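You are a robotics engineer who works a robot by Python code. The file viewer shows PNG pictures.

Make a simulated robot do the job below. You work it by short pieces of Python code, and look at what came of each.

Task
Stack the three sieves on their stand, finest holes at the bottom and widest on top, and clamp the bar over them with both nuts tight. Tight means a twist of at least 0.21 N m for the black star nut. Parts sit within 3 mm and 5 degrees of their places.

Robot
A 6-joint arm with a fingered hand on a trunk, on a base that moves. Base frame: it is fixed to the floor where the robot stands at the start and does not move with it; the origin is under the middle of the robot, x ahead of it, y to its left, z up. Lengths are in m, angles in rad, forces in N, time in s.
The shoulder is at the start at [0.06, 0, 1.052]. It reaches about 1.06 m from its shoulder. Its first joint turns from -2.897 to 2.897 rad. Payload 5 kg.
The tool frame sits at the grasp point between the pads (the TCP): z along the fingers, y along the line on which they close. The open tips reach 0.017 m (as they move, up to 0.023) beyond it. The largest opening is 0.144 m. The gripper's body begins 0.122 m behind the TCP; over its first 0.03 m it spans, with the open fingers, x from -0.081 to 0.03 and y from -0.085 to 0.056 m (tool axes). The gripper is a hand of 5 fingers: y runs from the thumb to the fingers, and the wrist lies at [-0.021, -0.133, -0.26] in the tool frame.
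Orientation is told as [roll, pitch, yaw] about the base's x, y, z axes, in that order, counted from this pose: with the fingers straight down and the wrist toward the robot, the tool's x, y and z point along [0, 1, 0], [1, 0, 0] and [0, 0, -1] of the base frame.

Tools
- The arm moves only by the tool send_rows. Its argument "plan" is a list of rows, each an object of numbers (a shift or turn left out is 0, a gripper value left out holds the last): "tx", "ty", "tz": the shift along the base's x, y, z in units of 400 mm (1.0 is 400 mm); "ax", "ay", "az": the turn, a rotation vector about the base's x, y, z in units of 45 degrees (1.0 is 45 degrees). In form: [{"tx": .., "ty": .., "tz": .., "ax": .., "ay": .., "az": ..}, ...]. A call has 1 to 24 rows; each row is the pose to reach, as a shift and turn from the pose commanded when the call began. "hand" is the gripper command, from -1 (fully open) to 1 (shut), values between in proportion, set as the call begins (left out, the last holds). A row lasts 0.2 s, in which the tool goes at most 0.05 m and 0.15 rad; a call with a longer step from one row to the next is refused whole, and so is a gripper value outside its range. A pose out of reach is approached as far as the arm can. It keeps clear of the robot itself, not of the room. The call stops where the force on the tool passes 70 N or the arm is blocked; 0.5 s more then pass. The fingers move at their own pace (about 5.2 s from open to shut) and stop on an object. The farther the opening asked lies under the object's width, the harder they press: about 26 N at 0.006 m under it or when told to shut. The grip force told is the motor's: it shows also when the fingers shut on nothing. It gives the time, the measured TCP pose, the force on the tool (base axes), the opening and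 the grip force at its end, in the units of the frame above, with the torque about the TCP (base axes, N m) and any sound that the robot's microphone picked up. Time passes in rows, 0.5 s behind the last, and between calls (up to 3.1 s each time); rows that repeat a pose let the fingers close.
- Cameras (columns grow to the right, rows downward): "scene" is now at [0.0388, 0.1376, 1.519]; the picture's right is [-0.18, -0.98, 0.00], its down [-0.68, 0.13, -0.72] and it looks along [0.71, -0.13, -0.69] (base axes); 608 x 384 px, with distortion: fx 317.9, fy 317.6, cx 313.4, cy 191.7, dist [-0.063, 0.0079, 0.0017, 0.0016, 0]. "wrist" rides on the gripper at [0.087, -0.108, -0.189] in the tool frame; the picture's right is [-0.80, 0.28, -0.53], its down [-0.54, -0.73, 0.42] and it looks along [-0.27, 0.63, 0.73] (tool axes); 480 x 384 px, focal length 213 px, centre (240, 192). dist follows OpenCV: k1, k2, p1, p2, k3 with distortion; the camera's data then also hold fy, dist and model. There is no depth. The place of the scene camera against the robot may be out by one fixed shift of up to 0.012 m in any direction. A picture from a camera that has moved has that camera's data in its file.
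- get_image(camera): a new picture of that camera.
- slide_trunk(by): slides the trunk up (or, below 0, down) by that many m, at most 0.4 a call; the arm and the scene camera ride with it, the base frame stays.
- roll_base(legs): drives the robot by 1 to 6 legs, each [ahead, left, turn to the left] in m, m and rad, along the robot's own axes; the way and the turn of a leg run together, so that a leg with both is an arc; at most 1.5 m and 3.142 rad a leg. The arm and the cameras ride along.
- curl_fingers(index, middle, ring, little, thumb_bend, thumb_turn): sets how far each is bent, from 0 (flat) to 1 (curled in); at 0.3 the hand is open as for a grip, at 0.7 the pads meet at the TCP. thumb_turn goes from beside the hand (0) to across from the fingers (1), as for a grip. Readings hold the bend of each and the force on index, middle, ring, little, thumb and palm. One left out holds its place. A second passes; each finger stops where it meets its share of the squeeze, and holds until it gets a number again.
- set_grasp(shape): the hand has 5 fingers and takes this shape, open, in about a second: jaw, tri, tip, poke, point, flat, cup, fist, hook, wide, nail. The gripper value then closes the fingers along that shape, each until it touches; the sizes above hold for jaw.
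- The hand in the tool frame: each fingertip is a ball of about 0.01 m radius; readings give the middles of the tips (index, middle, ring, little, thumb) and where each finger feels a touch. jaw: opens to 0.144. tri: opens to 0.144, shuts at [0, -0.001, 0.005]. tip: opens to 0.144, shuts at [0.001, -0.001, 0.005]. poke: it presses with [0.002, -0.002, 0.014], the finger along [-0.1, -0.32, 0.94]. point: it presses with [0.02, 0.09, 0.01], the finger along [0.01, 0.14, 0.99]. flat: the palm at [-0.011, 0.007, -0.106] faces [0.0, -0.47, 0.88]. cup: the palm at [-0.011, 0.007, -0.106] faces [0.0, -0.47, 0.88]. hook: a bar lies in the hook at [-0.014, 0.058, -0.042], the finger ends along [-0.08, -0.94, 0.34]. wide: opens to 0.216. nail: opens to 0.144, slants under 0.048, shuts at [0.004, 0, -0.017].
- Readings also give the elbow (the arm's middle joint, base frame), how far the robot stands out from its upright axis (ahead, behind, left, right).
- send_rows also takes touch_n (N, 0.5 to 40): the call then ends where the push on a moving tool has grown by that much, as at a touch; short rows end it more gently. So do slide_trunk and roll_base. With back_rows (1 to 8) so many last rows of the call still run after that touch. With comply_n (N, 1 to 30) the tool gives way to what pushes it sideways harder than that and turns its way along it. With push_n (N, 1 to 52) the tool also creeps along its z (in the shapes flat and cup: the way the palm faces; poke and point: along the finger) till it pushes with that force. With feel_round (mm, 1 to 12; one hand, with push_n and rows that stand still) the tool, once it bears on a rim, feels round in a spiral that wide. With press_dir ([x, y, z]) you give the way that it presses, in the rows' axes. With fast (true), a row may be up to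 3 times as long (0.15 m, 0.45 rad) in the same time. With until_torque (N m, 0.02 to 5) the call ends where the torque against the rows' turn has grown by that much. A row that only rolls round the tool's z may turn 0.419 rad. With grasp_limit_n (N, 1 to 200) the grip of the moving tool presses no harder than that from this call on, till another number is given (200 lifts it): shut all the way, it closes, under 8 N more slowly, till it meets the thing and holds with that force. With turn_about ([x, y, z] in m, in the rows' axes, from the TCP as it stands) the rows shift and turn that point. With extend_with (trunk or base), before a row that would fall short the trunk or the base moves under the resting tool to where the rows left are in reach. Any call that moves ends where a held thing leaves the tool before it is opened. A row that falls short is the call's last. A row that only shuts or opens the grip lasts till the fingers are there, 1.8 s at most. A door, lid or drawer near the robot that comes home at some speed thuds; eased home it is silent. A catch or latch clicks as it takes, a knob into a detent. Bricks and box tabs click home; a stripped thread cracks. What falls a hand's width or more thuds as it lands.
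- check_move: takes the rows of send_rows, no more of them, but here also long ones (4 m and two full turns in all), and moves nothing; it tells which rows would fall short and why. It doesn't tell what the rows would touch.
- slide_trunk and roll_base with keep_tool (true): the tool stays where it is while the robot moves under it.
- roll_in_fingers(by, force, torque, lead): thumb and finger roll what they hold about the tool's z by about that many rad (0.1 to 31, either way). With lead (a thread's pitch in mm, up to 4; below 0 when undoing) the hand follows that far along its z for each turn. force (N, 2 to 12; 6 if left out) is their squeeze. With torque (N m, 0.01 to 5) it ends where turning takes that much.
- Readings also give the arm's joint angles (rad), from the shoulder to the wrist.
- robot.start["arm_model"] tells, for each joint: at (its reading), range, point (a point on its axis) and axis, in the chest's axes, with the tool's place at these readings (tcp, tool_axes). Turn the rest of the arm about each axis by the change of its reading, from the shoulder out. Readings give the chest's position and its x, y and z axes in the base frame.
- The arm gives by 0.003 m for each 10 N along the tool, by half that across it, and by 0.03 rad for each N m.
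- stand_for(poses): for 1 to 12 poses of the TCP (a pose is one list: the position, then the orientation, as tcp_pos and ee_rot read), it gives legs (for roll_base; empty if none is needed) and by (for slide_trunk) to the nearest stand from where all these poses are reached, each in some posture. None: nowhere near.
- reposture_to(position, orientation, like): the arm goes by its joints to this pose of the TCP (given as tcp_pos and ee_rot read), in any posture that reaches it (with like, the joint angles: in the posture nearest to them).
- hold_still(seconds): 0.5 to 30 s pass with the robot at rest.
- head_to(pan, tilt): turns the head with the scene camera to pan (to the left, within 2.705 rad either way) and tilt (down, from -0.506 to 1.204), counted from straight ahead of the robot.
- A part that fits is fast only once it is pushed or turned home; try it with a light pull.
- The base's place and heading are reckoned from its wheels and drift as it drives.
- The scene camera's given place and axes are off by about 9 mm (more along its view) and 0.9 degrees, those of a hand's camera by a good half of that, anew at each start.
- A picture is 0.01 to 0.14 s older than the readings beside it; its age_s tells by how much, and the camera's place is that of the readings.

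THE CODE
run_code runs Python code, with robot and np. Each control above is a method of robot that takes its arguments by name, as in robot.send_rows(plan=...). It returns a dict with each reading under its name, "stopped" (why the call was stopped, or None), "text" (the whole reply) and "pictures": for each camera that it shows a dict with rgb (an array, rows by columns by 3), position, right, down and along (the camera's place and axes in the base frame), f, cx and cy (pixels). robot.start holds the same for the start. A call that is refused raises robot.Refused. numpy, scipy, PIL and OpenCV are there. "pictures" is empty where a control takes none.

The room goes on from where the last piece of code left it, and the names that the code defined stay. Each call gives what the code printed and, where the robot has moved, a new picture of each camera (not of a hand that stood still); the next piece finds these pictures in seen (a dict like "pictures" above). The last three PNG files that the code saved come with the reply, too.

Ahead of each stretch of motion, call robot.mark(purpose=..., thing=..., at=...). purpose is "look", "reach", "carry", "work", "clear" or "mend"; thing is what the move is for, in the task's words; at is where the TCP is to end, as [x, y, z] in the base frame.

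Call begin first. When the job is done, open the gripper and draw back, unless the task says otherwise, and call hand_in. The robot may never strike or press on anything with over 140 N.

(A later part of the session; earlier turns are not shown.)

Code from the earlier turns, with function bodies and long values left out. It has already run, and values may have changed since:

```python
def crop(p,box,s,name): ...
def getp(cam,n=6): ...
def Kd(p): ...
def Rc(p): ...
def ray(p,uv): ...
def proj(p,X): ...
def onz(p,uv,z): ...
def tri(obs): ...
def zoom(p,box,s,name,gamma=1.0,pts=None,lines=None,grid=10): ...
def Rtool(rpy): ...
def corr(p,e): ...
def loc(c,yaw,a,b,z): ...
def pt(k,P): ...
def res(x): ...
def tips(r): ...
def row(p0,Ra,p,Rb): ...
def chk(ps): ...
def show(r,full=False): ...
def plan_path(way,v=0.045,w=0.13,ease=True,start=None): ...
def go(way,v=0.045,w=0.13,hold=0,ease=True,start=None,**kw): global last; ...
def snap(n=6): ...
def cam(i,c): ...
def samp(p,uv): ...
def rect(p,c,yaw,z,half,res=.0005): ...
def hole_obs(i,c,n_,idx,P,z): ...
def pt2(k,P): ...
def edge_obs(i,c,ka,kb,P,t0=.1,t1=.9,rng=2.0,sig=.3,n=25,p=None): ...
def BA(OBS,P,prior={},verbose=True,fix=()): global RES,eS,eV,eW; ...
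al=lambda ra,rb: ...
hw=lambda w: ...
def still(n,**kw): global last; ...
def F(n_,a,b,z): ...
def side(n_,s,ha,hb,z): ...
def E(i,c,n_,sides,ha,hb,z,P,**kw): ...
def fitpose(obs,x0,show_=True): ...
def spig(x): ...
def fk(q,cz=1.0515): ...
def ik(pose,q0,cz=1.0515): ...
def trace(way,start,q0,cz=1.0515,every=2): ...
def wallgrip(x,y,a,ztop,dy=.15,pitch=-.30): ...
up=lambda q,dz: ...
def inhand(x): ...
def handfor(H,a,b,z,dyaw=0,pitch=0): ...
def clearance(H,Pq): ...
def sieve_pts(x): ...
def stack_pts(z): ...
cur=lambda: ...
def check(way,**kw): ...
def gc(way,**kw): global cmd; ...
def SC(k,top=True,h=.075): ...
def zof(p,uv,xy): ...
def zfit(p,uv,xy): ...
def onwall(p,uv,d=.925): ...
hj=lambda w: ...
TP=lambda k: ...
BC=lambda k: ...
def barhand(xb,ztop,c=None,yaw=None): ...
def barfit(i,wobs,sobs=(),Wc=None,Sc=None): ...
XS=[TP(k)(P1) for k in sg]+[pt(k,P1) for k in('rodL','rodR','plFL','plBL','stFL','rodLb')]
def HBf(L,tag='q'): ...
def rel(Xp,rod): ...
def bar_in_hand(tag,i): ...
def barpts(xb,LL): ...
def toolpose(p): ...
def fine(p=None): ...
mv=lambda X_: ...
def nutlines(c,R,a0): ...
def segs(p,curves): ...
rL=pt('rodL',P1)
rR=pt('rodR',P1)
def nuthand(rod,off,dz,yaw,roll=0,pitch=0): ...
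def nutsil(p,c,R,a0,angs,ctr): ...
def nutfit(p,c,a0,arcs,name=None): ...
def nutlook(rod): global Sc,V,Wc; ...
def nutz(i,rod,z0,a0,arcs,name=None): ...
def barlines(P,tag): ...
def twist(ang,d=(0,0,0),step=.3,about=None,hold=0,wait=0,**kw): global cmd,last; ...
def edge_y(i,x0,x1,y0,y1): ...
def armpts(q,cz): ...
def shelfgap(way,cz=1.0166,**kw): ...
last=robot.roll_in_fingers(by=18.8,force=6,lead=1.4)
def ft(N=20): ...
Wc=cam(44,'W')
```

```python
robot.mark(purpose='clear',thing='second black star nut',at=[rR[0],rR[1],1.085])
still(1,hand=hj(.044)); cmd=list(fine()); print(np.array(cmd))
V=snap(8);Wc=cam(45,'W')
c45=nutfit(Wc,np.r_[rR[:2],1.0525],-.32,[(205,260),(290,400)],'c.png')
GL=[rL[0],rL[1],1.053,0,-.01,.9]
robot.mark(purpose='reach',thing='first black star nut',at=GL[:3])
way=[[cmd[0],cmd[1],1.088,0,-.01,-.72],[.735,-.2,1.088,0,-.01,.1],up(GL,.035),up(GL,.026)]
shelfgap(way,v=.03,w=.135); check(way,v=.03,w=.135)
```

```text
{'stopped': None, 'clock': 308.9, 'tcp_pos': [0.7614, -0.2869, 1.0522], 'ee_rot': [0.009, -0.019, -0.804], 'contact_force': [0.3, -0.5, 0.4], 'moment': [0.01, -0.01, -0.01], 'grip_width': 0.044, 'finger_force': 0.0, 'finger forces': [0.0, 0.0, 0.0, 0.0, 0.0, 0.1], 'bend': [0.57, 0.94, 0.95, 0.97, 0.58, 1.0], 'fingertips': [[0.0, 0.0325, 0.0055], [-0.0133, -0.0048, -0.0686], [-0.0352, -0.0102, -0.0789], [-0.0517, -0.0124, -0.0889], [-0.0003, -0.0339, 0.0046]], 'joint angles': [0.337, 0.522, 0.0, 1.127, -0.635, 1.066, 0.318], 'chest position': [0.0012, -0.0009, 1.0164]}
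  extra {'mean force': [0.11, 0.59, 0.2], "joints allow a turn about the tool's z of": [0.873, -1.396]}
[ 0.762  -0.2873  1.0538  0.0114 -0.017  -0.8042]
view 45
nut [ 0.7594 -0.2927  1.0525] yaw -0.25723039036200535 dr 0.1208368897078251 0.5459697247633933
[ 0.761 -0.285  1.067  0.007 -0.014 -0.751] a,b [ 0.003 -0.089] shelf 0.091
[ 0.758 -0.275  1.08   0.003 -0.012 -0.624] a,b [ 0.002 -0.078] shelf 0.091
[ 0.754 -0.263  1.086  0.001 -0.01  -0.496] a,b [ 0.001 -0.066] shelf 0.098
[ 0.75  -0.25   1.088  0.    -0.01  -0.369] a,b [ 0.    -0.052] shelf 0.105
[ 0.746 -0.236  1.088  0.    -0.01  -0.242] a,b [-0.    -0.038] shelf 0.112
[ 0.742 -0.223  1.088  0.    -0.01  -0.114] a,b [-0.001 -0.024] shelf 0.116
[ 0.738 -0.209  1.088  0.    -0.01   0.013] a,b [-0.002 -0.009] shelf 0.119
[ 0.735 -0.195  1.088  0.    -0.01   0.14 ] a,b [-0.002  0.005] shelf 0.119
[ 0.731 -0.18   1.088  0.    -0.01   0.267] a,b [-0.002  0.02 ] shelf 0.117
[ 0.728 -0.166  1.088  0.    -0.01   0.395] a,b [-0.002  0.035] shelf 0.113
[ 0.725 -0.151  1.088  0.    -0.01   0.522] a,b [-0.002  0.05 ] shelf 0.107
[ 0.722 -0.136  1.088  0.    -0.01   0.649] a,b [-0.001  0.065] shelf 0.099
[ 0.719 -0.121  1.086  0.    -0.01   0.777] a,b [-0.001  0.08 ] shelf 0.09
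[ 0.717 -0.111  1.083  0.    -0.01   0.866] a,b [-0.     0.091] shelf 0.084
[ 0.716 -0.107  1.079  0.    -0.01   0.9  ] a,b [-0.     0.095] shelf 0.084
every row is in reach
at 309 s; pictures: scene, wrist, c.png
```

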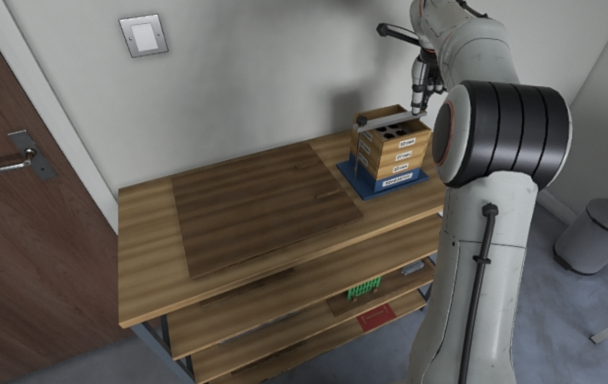

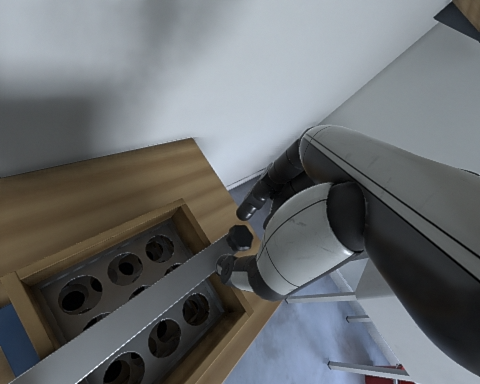

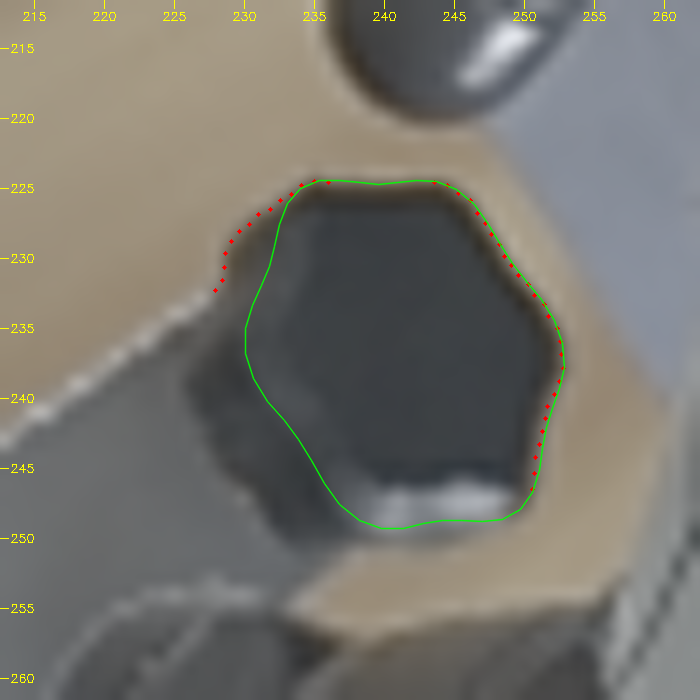

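```python
gc(way,v=.03,w=.135)
e=(fine()+np.array(cur()))/2-np.array(cmd);print(e)
gc([list(np.array(GL)-e)],v=.012,hand=hj(.038));print(fine()-GL,np.array(cur())-GL)
V=snap(8);Wc=cam(46,'W')
c46=nutfit(Wc,np.r_[rL[:2],1.0525],.2,[(200,255),(290,400)],'c.png')
```

```text
every row is in reach
{'stopped': None, 'clock': 313.1, 'tcp_pos': [0.7134, -0.1113, 1.0757], 'ee_rot': [-0.005, -0.01, 0.877], 'contact_force': [-1.0, -0.5, -0.7], 'moment': [0.01, 0.03, -0.01], 'grip_width': 0.044, 'finger_force': 0.1, 'finger forces': [0.0, 0.0, 0.0, 0.0, 0.1, 0.1]}
  extra {"joints allow a turn about the tool's z of": [2.793, -0.524]}
[-0.0028 -0.0043 -0.003  -0.0054  0.     -0.0225]
every row is in reach
{'stopped': None, 'clock': 314.3, 'tcp_pos': [0.717, -0.1064, 1.055], 'ee_rot': [-0.005, -0.008, 0.898], 'contact_force': [0.7, 0.3, -0.5], 'moment': [0.01, 0.02, 0.0], 'grip_width': 0.0395, 'finger_force': 0.1, 'finger forces': [0.0, 0.1, 0.0, 0.0, 0.1, 0.0]}
  extra {"joints allow a turn about the tool's z of": [2.967, -0.524]}
[ 0.0005 -0.0007  0.0019 -0.0046  0.0034 -0.0006] [ 0.0009  0.0004  0.002  -0.005   0.002  -0.002 ]
view 46
nut [ 0.7173 -0.1078  1.0525] yaw 0.20962179494059782 dr 0.29853281059149234 4.392132059632931
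at 314 s; pictures: scene, wrist, c.png
```

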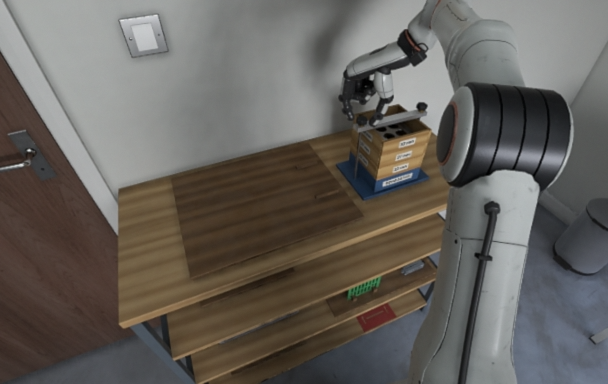

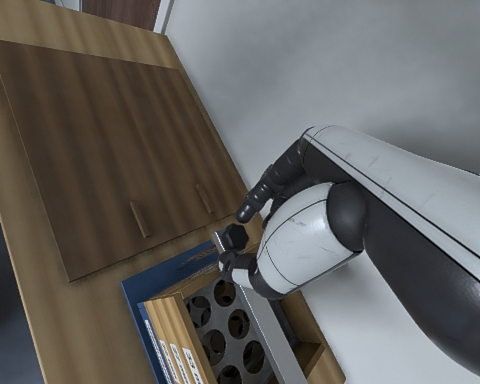

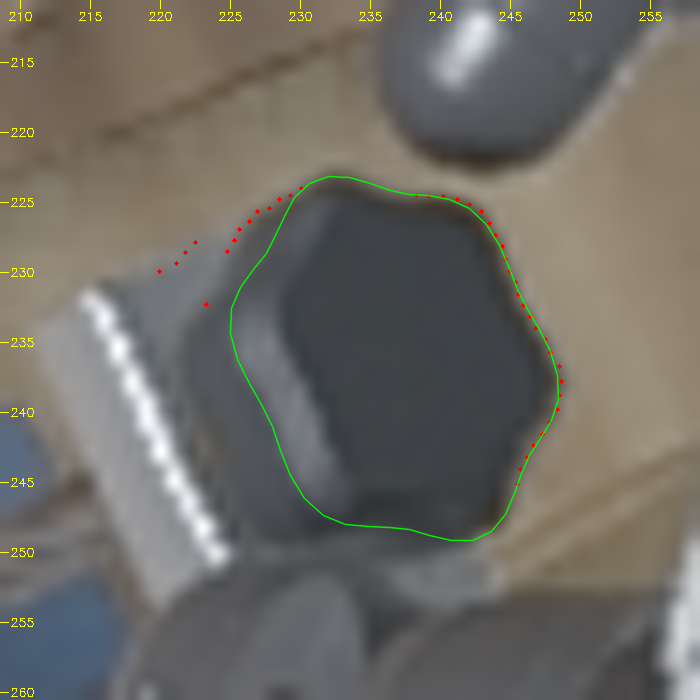

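```python
last=robot.send_rows(plan=[dict(tx=-.0005/.4,tz=-.0025/.4)]*5,hand=1,grasp_limit_n=200); show(last,True); print(fine()-GL)
```

```text
{'stopped': None, 'clock': 315.8, 'tcp_pos': [0.7158, -0.1058, 1.0515], 'ee_rot': [-0.003, -0.009, 0.908], 'contact_force': [0.8, 0.6, 1.2], 'moment': [0.05, -0.01, 0.01], 'grip_width': 0.0265, 'finger_force': 26.4, 'finger forces': [23.1, 0.0, 0.0, 0.1, 21.7, 0.1], 'bend': [0.64, 0.97, 0.98, 1.0, 0.62, 1.0], 'fingertips': [[0.0015, 0.0212, 0.0047], [-0.0126, -0.0048, -0.0757], [-0.0347, -0.01, -0.0859], [-0.0517, -0.0107, -0.0941], [-0.0003, -0.0237, 0.0031]], 'joint angles': [0.368, 0.545, 0.0, 1.091, 0.168, 1.597, -1.852], 'chest position': [0.0016, -0.0007, 1.0162]}
  extra {'mean force': [0.33, 0.63, 0.52], 'touch': [[0.0006, 0.0148, 0.0048], None, None, None, [0.001, -0.0147, 0.0038]], "joints allow a turn about the tool's z of": [2.967, -0.524]}
[-0.0002 -0.0003 -0.0024 -0.0035  0.0026  0.0104]
at 316 s; pictures: scene, wrist
```

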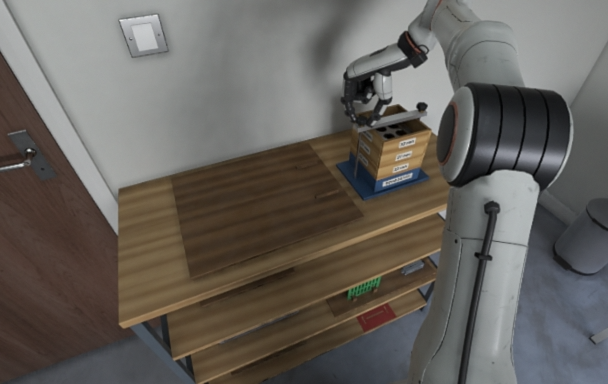

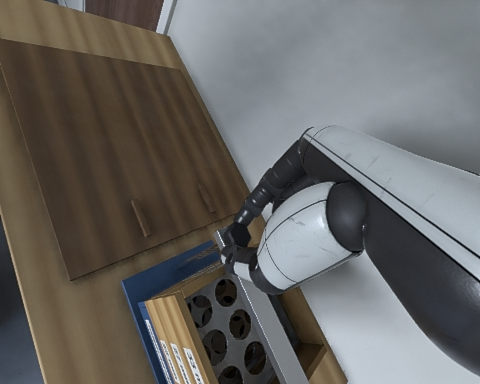

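```python
robot.mark(purpose='work',thing='first black star nut',at=[rL[0],rL[1],1.052])
twist(-1.85,step=.078,until_torque=.28); print(last['text'])
nutlook(rL)
c47=nutfit(Wc,np.r_[rL[:2],1.0525],.21+last['ee_rot'][2]-.9+.06,[(205,240),(310,400)],'c.png')
```

```text
{'stopped': None, 'clock': 321.9, 'tcp_pos': [0.7177, -0.1045, 1.0506], 'ee_rot': [0.002, -0.014, -0.935], 'contact_force': [2.0, 0.4, 0.0], 'moment': [-0.03, -0.04, 0.18], 'grip_width': 0.0249, 'finger_force': 26.2, 'finger forces': [23.4, 0.1, 0.0, 0.0, 20.4, 0.0]}
  extra {'touch': [[-0.0017, 0.0146, 0.0055], None, None, None, [0.0019, -0.0141, 0.0033]], "joints allow a turn about the tool's z of": [1.047, -2.443]}
[ 0.7166 -0.1042  1.0507  0.0037 -0.0108 -0.9381]
clock: 321.9
tcp_pos: [0.7177, -0.1045, 1.0506]
ee_rot: [0.002, -0.014, -0.935]
contact_force: [2.0, 0.4, 0.0]
moment: [-0.03, -0.04, 0.18]
grip_width: 0.0249
finger_force: 26.2
shape: tip
bend: [0.64, 1.0, 1.0, 1.0, 0.63, 1.0]
finger forces: [23.4, 0.1, 0.0, 0.0, 20.4, 0.0]
fingertips: [[0.0015, 0.0212, 0.0047], [-0.0126, -0.0034, -0.0828], [-0.0358, -0.006, -0.0933], [-0.0516, -0.0076, -0.1], [0.0045, -0.0218, 0.0019]]
touch: [[-0.0017, 0.0146, 0.0055], -, -, -, [0.0019, -0.0141, 0.0033]]
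joint angles: [0.016, 0.312, 0.0, 1.428, -0.934, 1.23, 0.794]
elbow: [0.2053, -0.0005, 1.3439]
joints allow a turn about the tool's z of: [1.047, -2.443]
trunk travel left (down, up): [-0.426, 0.164]
robot x, y, heading: [0.0013, 0.0009, 0.001]
stands out: [0.774, 0.319, 0.319, 0.319]
chest position: [0.0017, -0.0004, 1.0163]
chest axes: [[1.0, 0.0002, -0.0017], [-0.0002, 1.0, -0.0003], [0.0017, 0.0003, 1.0]]
head pan, tilt: [-0.183, 0.766]
view 47
nut [ 0.7144 -0.1067  1.0525] yaw -1.4175890505656317 dr -0.34046912205142776 1.356608395969028
at 322 s; pictures: scene, wrist, a.png, b.png, c.png
```

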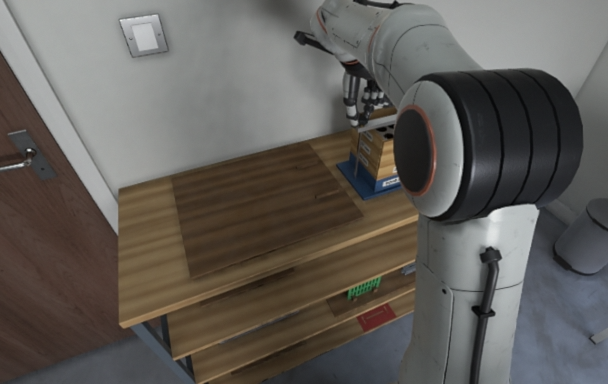

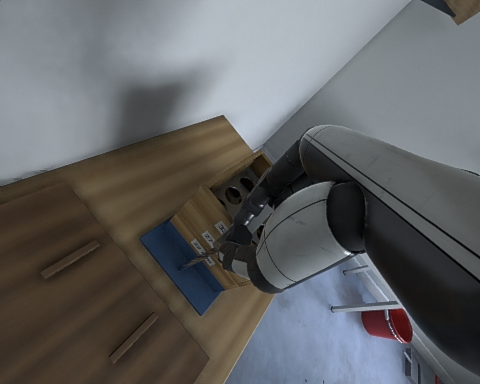

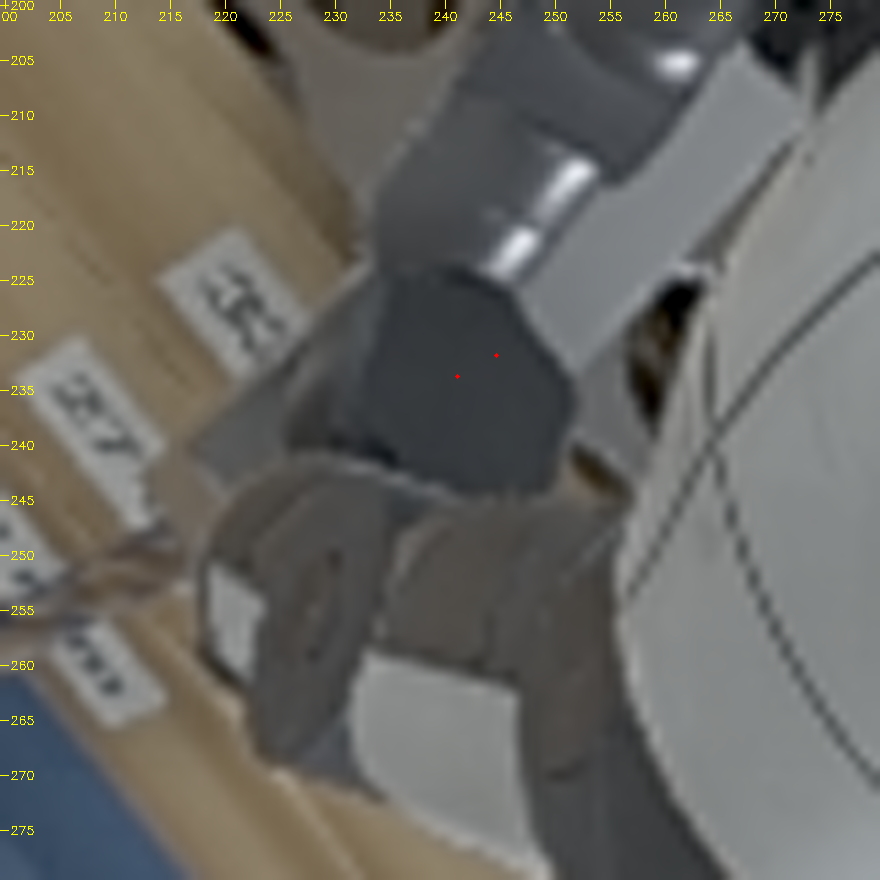

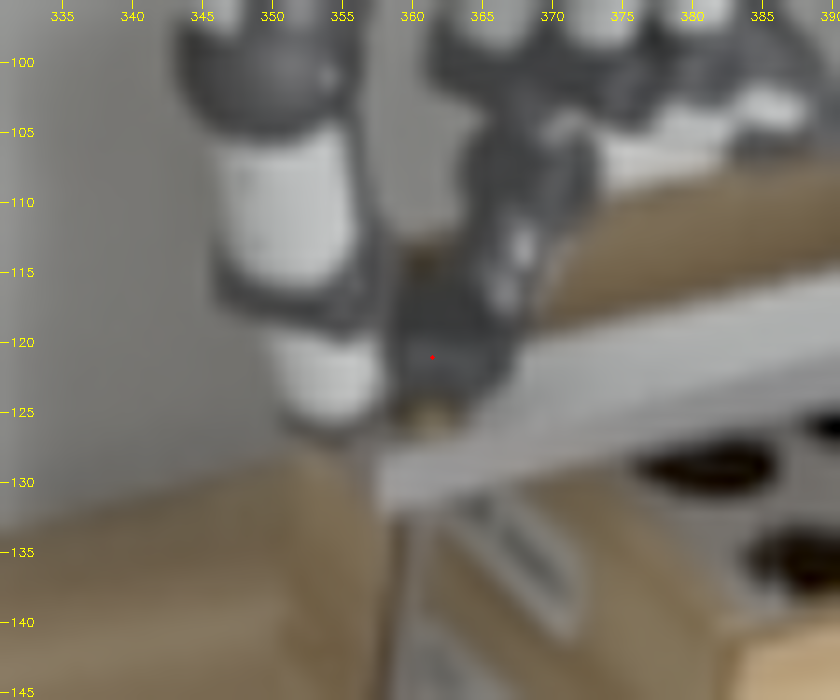

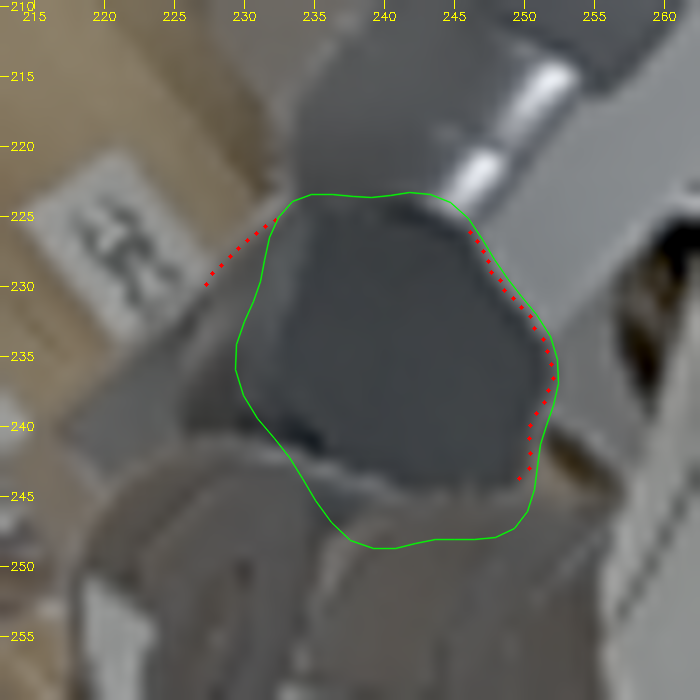

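```python
twist(1.15,d=(0,-.0008,.001),wait=1,hand=hj(.038))
print(np.array(cmd[:3])-[rL[0],rL[1],1.052])
V=snap(8);Wc=cam(48,'W')
c48=nutfit(Wc,np.r_[rL[:2],1.0525],-1.45,[(205,260),(290,350),(375,400)],'c.png'); a_,R_=toolpose(V['W']);print('in tool',R_.T@(c48[0]-a_))
```

```text
{'stopped': None, 'clock': 324.5, 'tcp_pos': [0.7162, -0.1075, 1.0534], 'ee_rot': [-0.006, -0.006, 0.205], 'contact_force': [-0.3, -0.5, 0.0], 'moment': [-0.02, -0.01, -0.05], 'grip_width': 0.0378, 'finger_force': 0.1, 'finger forces': [0.0, 0.0, 0.0, 0.0, 0.1, 0.0]}
  extra {"joints allow a turn about the tool's z of": [2.269, -1.222]}
[ 0.7156 -0.1075  1.0546 -0.0062 -0.0064  0.2061]
[-0.0005 -0.0007  0.0026]
view 48
nut [ 0.7172 -0.1081  1.0525] yaw -1.408381488464269 dr 0.08248752556885051 1.1887200884807105
in tool [-0.0009  0.0014  0.0021]
at 324 s; pictures: scene, wrist, c.png
```

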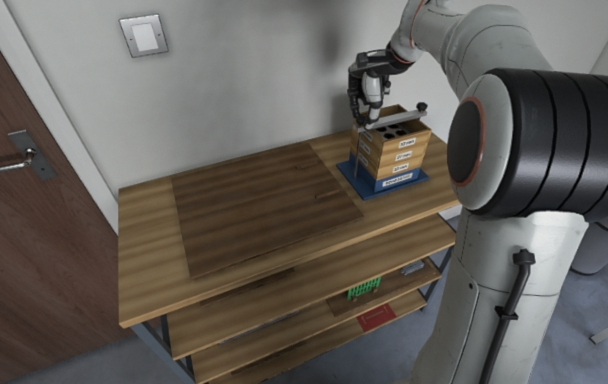

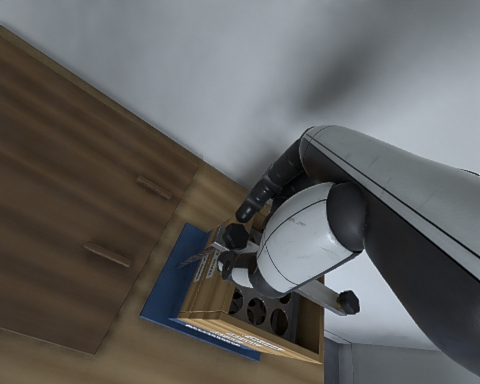

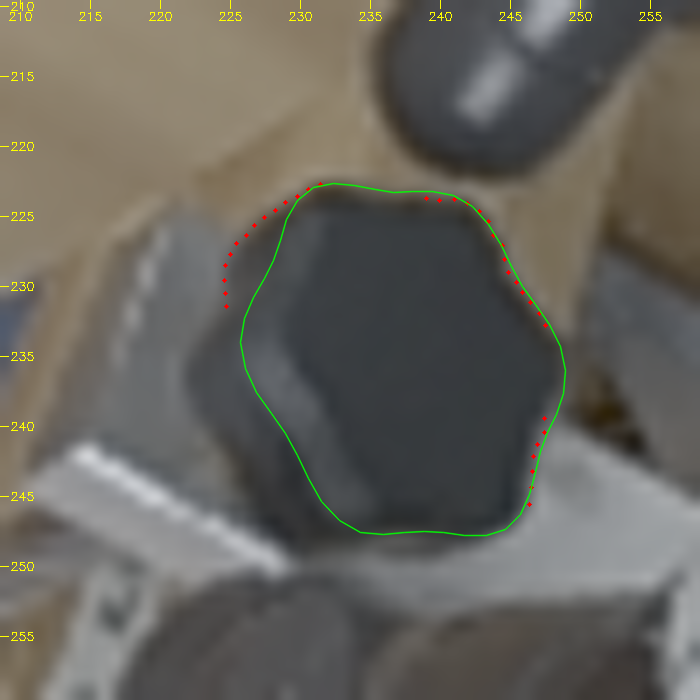

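```python
last=robot.send_rows(plan=[dict(tz=-.0012/.4)]*5,hand=1,grasp_limit_n=200); show(last); print(fine())
twist(-1.0,d=(-.0008,-.0015,0),step=.05,until_torque=.28); print(last['text'])
nutlook(rL)
c49=nutfit(Wc,np.r_[rL[:2],1.0525],-1.41+last['ee_rot'][2]-.206+.1,[(205,240),(310,400)],'c.png')
```

```text
{'stopped': None, 'clock': 326.0, 'tcp_pos': [0.7161, -0.1067, 1.0511], 'ee_rot': [-0.002, -0.009, 0.208], 'contact_force': [2.0, 1.4, -1.2], 'moment': [0.0, -0.06, 0.1], 'grip_width': 0.0246, 'finger_force': 26.4, 'finger forces': [24.7, 0.0, 0.1, 0.0, 22.9, 0.1]}
  extra {'mean force': [0.83, 0.66, 0.02], 'touch': [[-0.0004, 0.0153, 0.0052], None, None, None, [0.0007, -0.0146, 0.0044]], "joints allow a turn about the tool's z of": [2.269, -1.222]}
[ 0.7155 -0.1067  1.051  -0.0038 -0.0096  0.2071]
{'stopped': 'stopped in row 18: the torque grew by the amount asked; the commanded pose is now the measured one', 'clock': 331.6, 'tcp_pos': [0.7151, -0.1106, 1.0516], 'ee_rot': [0.001, -0.011, -0.607], 'contact_force': [-1.8, -0.5, 0.0], 'moment': [-0.03, 0.05, 0.36], 'grip_width': 0.0228, 'finger_force': 26.0, 'finger forces': [24.7, 0.0, 0.0, 0.0, 25.5, 0.0]}
  extra {'touch': [[-0.0002, 0.0138, 0.0044], None, None, None, [0.0014, -0.0159, 0.0035]], "joints allow a turn about the tool's z of": [1.396, -2.094], 'stopped in row 18': 'the torque grew by the amount asked; the commanded pose is now the measured one'}
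[ 0.7155 -0.1089  1.0512  0.0002 -0.0114 -0.607 ]
clock: 331.6
tcp_pos: [0.7151, -0.1106, 1.0516]
ee_rot: [0.001, -0.011, -0.607]
contact_force: [-1.8, -0.5, 0.0]
moment: [-0.03, 0.05, 0.36]
grip_width: 0.0228
finger_force: 26.0
shape: tip
bend: [0.64, 1.0, 1.0, 1.0, 0.63, 1.0]
finger forces: [24.7, 0.0, 0.0, 0.0, 25.5, 0.0]
fingertips: [[0.001, 0.0203, 0.0045], [-0.0114, -0.0033, -0.0841], [-0.0345, -0.0065, -0.093], [-0.0534, -0.0078, -0.1002], [0.0011, -0.0236, 0.0039]]
touch: [[-0.0002, 0.0138, 0.0044], -, -, -, [0.0014, -0.0159, 0.0035]]
joint angles: [0.091, 0.239, 0.0, 1.524, -0.677, 0.97, 0.456]
elbow: [0.1822, -0.0147, 1.3508]
joints allow a turn about the tool's z of: [1.396, -2.094]
trunk travel left (down, up): [-0.426, 0.164]
robot x, y, heading: [0.0013, 0.0009, 0.001]
stands out: [0.775, 0.319, 0.319, 0.319]
chest position: [0.0011, -0.0006, 1.0163]
chest axes: [[1.0, -0.0001, -0.001], [0.0001, 1.0, -0.0001], [0.001, 0.0001, 1.0]]
head pan, tilt: [-0.183, 0.766]
stopped in row 18: the torque grew by the amount asked; the commanded pose is now the measured one
view 49
nut [ 0.7155 -0.1072  1.0525] yaw -1.7833086587045257 dr 0.2370986457216047 2.5433029249986157
at 332 s; pictures: scene, wrist, a.png, b.png, c.png
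```

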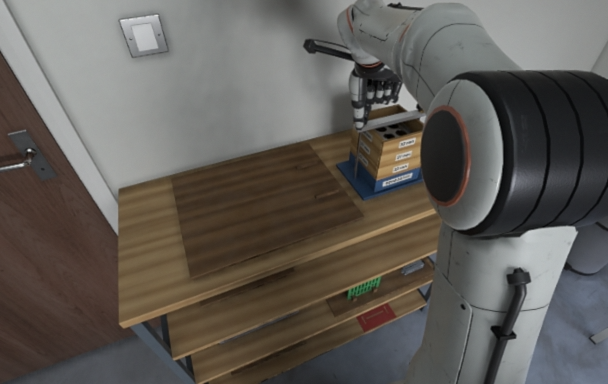

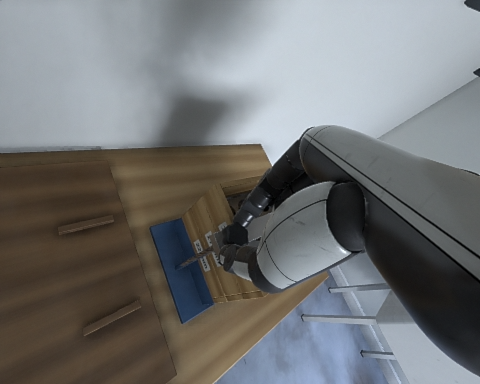

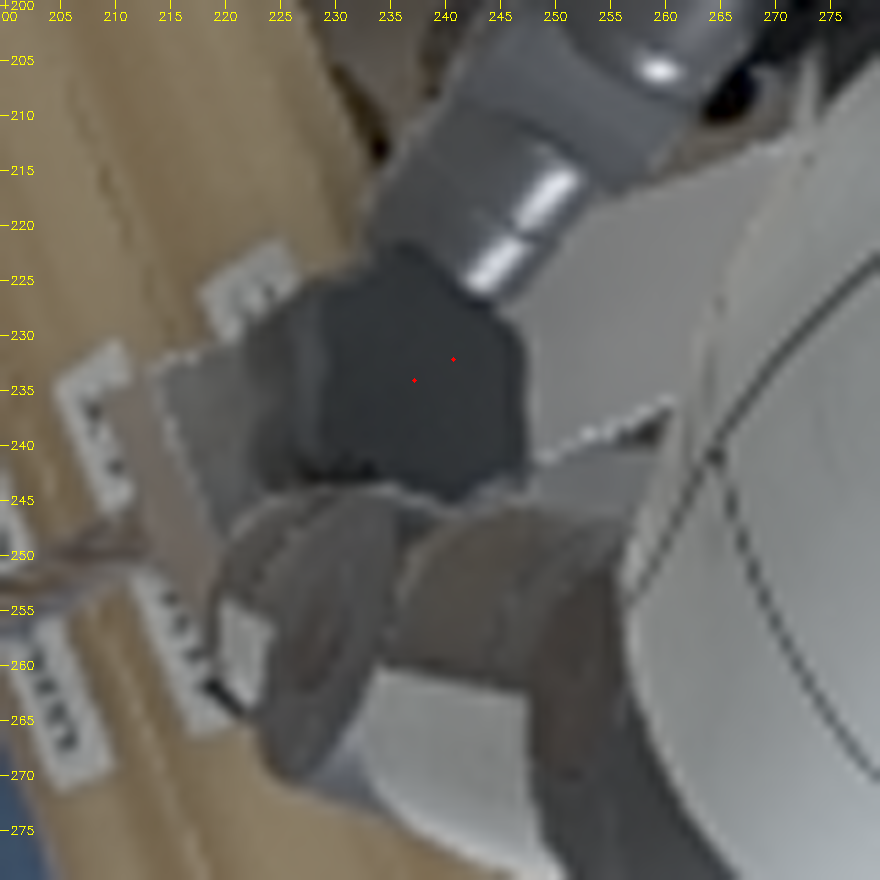

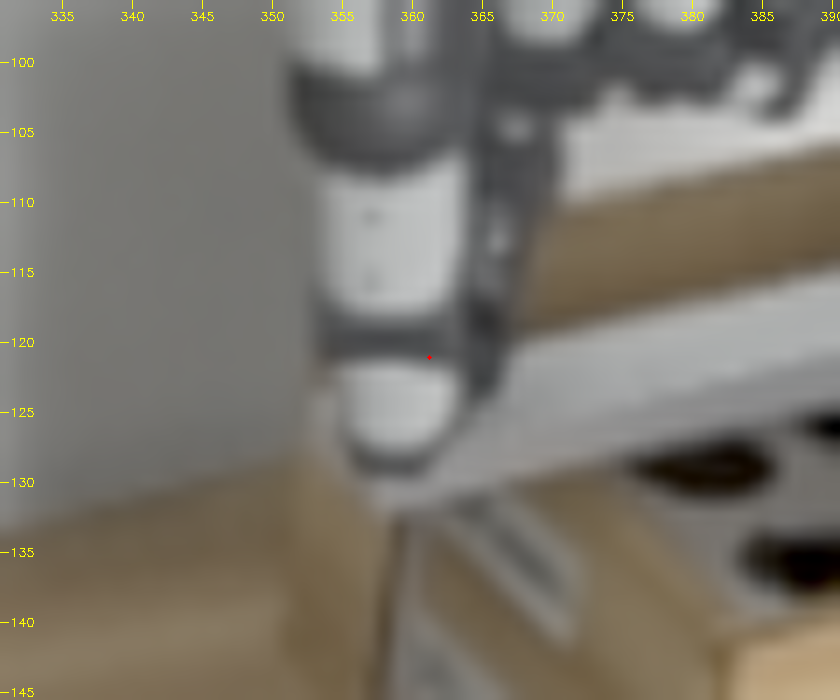

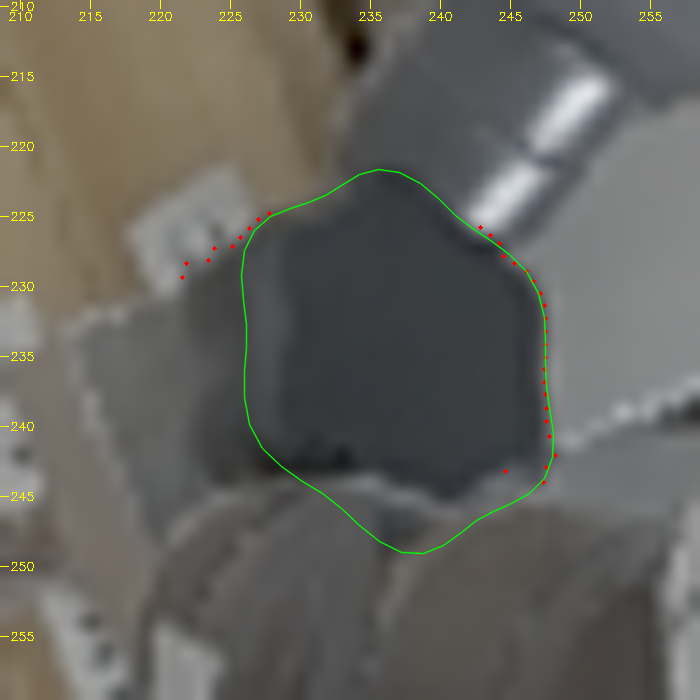

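```python
robot.mark(purpose='clear',thing='first black star nut',at=[rL[0],rL[1],1.085])
still(1,hand=hj(.043)); cmd=list(fine())
GR=[rR[0],rR[1],1.0525,0,-.01,.2]
robot.mark(purpose='reach',thing='second black star nut',at=GR[:3])
gc([[cmd[0],cmd[1],1.09,0,-.01,-.58],[.738,-.2,1.088,0,-.01,-.2],up(GR,.036),up(GR,.024)],v=.026,w=.12)
e=(fine()+np.array(cur()))/2-np.array(cmd);print(e); assert np.abs(e[:2]).max()<.007
gc([list(np.array(GR)-e*.8)],v=.012,hand=hj(.038));print(fine()-GR,np.array(cur())-GR)
V=snap(8);Wc=cam(50,'W')
c50=nutfit(Wc,np.r_[rR[:2],1.0525],-.26,[(205,255),(290,400)],'c.png'); a_,R_=toolpose(V['W']);print('in tool',R_.T@(c50[0]-a_))
```

```text
{'stopped': None, 'clock': 333.1, 'tcp_pos': [0.7155, -0.1107, 1.0516], 'ee_rot': [0.0, -0.01, -0.622], 'contact_force': [-0.5, 0.2, -1.1], 'moment': [0.03, -0.02, -0.01], 'grip_width': 0.0439, 'finger_force': 0.0, 'finger forces': [0.0, 0.1, 0.0, 0.0, 0.0, 0.0], 'bend': [0.57, 0.93, 0.96, 0.98, 0.58, 1.0], 'fingertips': [[0.0006, 0.032, 0.0057], [-0.0124, -0.0063, -0.0674], [-0.0347, -0.0103, -0.0814], [-0.0518, -0.0108, -0.0912], [-0.0001, -0.0326, 0.0032]], 'joint angles': [0.089, 0.243, 0.0, 1.518, -0.689, 0.981, 0.473], 'chest position': [0.0012, -0.0005, 1.0163]}
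  extra {'mean force': [-0.21, -0.27, -0.01], "joints allow a turn about the tool's z of": [1.396, -2.094]}
every row is in reach
{'stopped': None, 'clock': 336.3, 'tcp_pos': [0.7606, -0.2912, 1.0767], 'ee_rot': [0.003, -0.01, 0.196], 'contact_force': [-0.4, -0.1, 0.2], 'moment': [0.01, -0.02, -0.02], 'grip_width': 0.0439, 'finger_force': 0.1, 'finger forces': [0.1, 0.0, 0.0, 0.1, 0.1, 0.0]}
  extra {"joints allow a turn about the tool's z of": [1.745, -0.175]}
[ 0.0009 -0.0002  0.0002  0.0034  0.0004 -0.0046]
every row is in reach
{'stopped': None, 'clock': 337.6, 'tcp_pos': [0.7573, -0.29, 1.052], 'ee_rot': [0.002, -0.009, 0.205], 'contact_force': [0.1, -0.5, 0.2], 'moment': [-0.01, -0.01, 0.04], 'grip_width': 0.0373, 'finger_force': 0.2, 'finger forces': [0.1, 0.0, 0.0, 0.0, 0.1, 0.1]}
  extra {"joints allow a turn about the tool's z of": [1.745, -0.349]}
[-0.0008  0.0023 -0.0002  0.0041  0.0006  0.0044] [-0.0026  0.0016 -0.0005  0.002   0.001   0.005 ]
view 50
nut [ 0.7612 -0.2922  1.0525] yaw -0.25635103646709223 dr 0.18624725450683313 0.7061309235966412
in tool [-0.0032  0.0015 -0.0002]
at 338 s; pictures: scene, wrist, c.png
```

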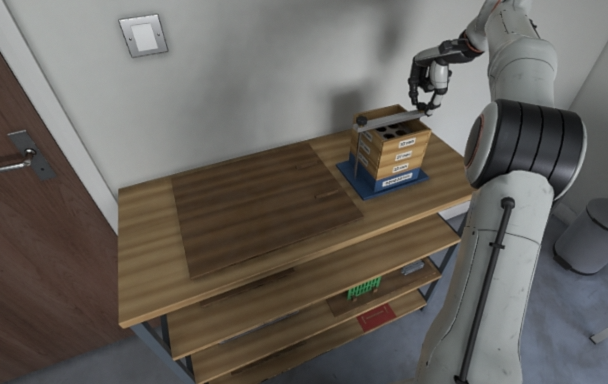

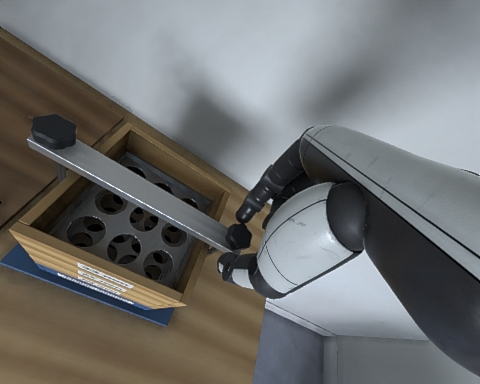

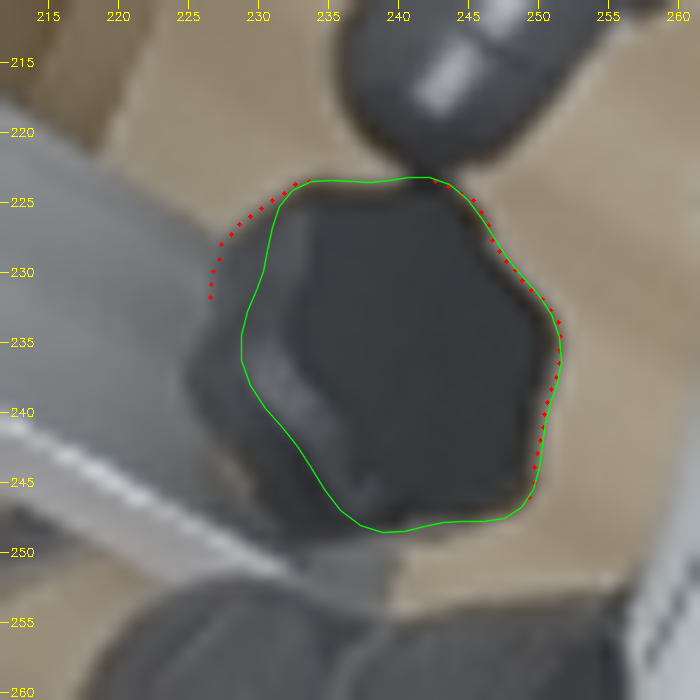

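```python
last=robot.send_rows(plan=[dict(tx=.0012/.4,ty=-.0019/.4)]*5,hand=1,grasp_limit_n=200); show(last); print(fine()-GR)
m0=float(np.clip(last['moment'][2],0,.1))
robot.mark(purpose='work',thing='second black star nut',at=GR[:3])
twist(-.8,d=(-.0006,-.0011,0),step=.05,until_torque=.32-m0); print(last['text'])
V=snap(8);Wc=cam(51,'W')
c51=nutfit(Wc,np.r_[rR[:2],1.0525],-.35,[(205,240),(310,400)],'c.png')
```

```text
{'stopped': None, 'clock': 339.1, 'tcp_pos': [0.7592, -0.2908, 1.0505], 'ee_rot': [0.002, -0.009, 0.203], 'contact_force': [0.9, 0.3, 0.1], 'moment': [0.0, -0.02, -0.06], 'grip_width': 0.0222, 'finger_force': 26.4, 'finger forces': [25.6, 0.0, 0.0, 0.1, 24.2, 0.1]}
  extra {'mean force': [0.85, 0.74, 0.07], 'touch': [[0.0007, 0.0142, 0.0062], None, None, None, [-0.0001, -0.0166, 0.0037]], "joints allow a turn about the tool's z of": [1.745, -0.349]}
[-0.0002 -0.0004 -0.0013  0.0034 -0.0014  0.0022]
{'stopped': 'stopped in row 16: the torque grew by the amount asked; the commanded pose is now the measured one', 'clock': 344.4, 'tcp_pos': [0.7542, -0.303, 1.0511], 'ee_rot': [-0.011, -0.015, -0.537], 'contact_force': [-12.1, -8.3, 0.8], 'moment': [-0.06, 0.02, 0.13], 'grip_width': 0.0213, 'finger_force': 26.3, 'finger forces': [17.3, 0.0, 0.0, 0.1, 24.7, 0.0]}
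  extra {'touch': [[0.0049, 0.0097, 0.0042], None, None, None, [0.0072, -0.0147, 0.0037]], "joints allow a turn about the tool's z of": [1.047, -1.047], 'stopped in row 16': 'the torque grew by the amount asked; the commanded pose is now the measured one'}
[ 0.7533 -0.3035  1.0512 -0.0109 -0.0132 -0.536 ]
clock: 344.4
tcp_pos: [0.7542, -0.303, 1.0511]
ee_rot: [-0.011, -0.015, -0.537]
contact_force: [-12.1, -8.3, 0.8]
moment: [-0.06, 0.02, 0.13]
grip_width: 0.0213
finger_force: 26.3
shape: tip
bend: [0.67, 1.0, 1.0, 1.0, 0.63, 1.0]
finger forces: [17.3, 0.0, 0.0, 0.1, 24.7, 0.0]
fingertips: [[0.0011, 0.0167, 0.0038], [-0.0121, -0.0032, -0.0833], [-0.0355, -0.0066, -0.0937], [-0.0524, -0.0078, -0.0995], [0.0038, -0.022, 0.0042]]
touch: [[0.0049, 0.0097, 0.0042], -, -, -, [0.0072, -0.0147, 0.0037]]
joint angles: [0.412, 0.506, 0.0, 1.152, -0.372, 0.969, -0.089]
elbow: [0.2513, -0.0844, 1.3077]
joints allow a turn about the tool's z of: [1.047, -1.047]
trunk travel left (down, up): [-0.426, 0.164]
robot x, y, heading: [0.0012, 0.0009, 0.001]
stands out: [0.814, 0.319, 0.319, 0.394]
chest position: [-0.0009, -0.0017, 1.0183]
chest axes: [[1.0, -0.0004, -0.0005], [0.0004, 1.0, 0.0011], [0.0005, -0.0011, 1.0]]
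head pan, tilt: [-0.183, 0.766]
stopped in row 16: the torque grew by the amount asked; the commanded pose is now the measured one
view 51
nut [ 0.759  -0.2931  1.0525] yaw -0.3487596509915019 dr -0.232452853854571 2.728307572257753
at 344 s; pictures: scene, wrist, c.png
```

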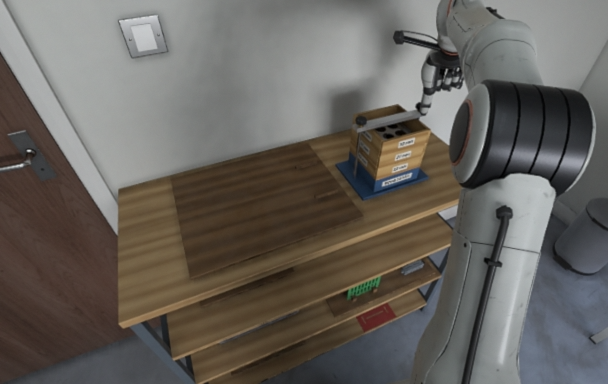

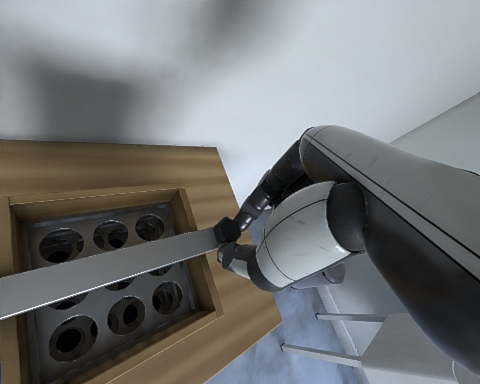

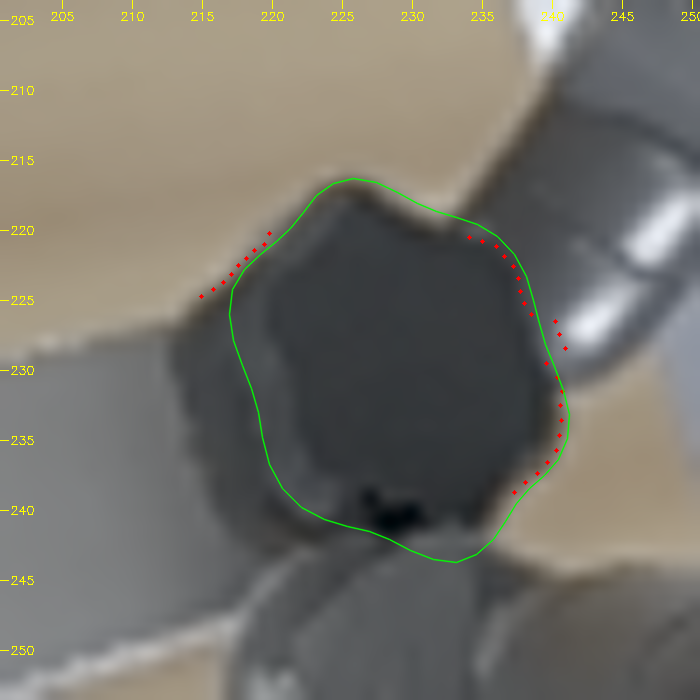

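```python
END=[.58,-.30,1.12,0,0,0]
robot.mark(purpose='clear',thing='second black star nut',at=END[:3])
still(1,hand=hj(.05)); cmd=list(fine()); print(np.array(cmd))
V=snap(8);Wc=cam(52,'W')
c52=nutfit(Wc,np.r_[rR[:2],1.0525],-.33,[(205,290),(350,400)],'c.png')
gc([[cmd[0],cmd[1],1.10,0,0,-.45],END],v=.025,w=.08,hand=-1)
V=snap(10);Wc=cam(53,'W');Sc=cam(53,'S')
zoom(Sc,(325,90,445,205),9,'b.png',0.7,pts=proj(Sc,XS))
zoom(Wc,(50,50,290,270),5,'a.png',0.7,pts=proj(Wc,XS+stack_pts(1.022)))
```

```text
{'stopped': None, 'clock': 347.2, 'tcp_pos': [0.7546, -0.3032, 1.0509], 'ee_rot': [-0.011, -0.015, -0.537], 'contact_force': [0.0, 0.1, -0.3], 'moment': [0.02, 0.02, 0.0], 'grip_width': 0.0513, 'finger_force': 0.0, 'finger forces': [0.0, 0.0, 0.0, 0.0, 0.1, 0.0], 'bend': [0.55, 0.93, 0.95, 0.96, 0.56, 1.0], 'fingertips': [[-0.0009, 0.0346, 0.0058], [-0.0133, -0.0067, -0.0674], [-0.0352, -0.0096, -0.0798], [-0.0509, -0.0114, -0.0878], [-0.0006, -0.0372, 0.0044]], 'joint angles': [0.415, 0.506, 0.0, 1.152, -0.368, 0.97, -0.094], 'chest position': [0.0014, -0.0001, 1.0167]}
  extra {'mean force': [-1.87, -1.24, -0.3], "joints allow a turn about the tool's z of": [1.047, -1.047]}
[ 0.7556 -0.3022  1.0505 -0.01   -0.0128 -0.5346]
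view 52
nut [ 0.7614 -0.2915  1.0525] yaw -0.3469207620409442 dr -0.18096646989012383 1.0505549931860236
every row is in reach
{'stopped': None, 'clock': 349.8, 'tcp_pos': [0.5819, -0.2967, 1.123], 'ee_rot': [0.003, -0.007, -0.003], 'contact_force': [0.0, 0.0, 0.9], 'moment': [-0.01, -0.01, 0.01], 'grip_width': 0.1384, 'finger_force': 0.0, 'finger forces': [0.0, 0.1, 0.1, 0.1, 0.0, 0.0]}
  extra {"joints allow a turn about the tool's z of": [2.443, -1.222]}
view 53
at 350 s; pictures: scene, wrist, c.png, b.png, a.png
```

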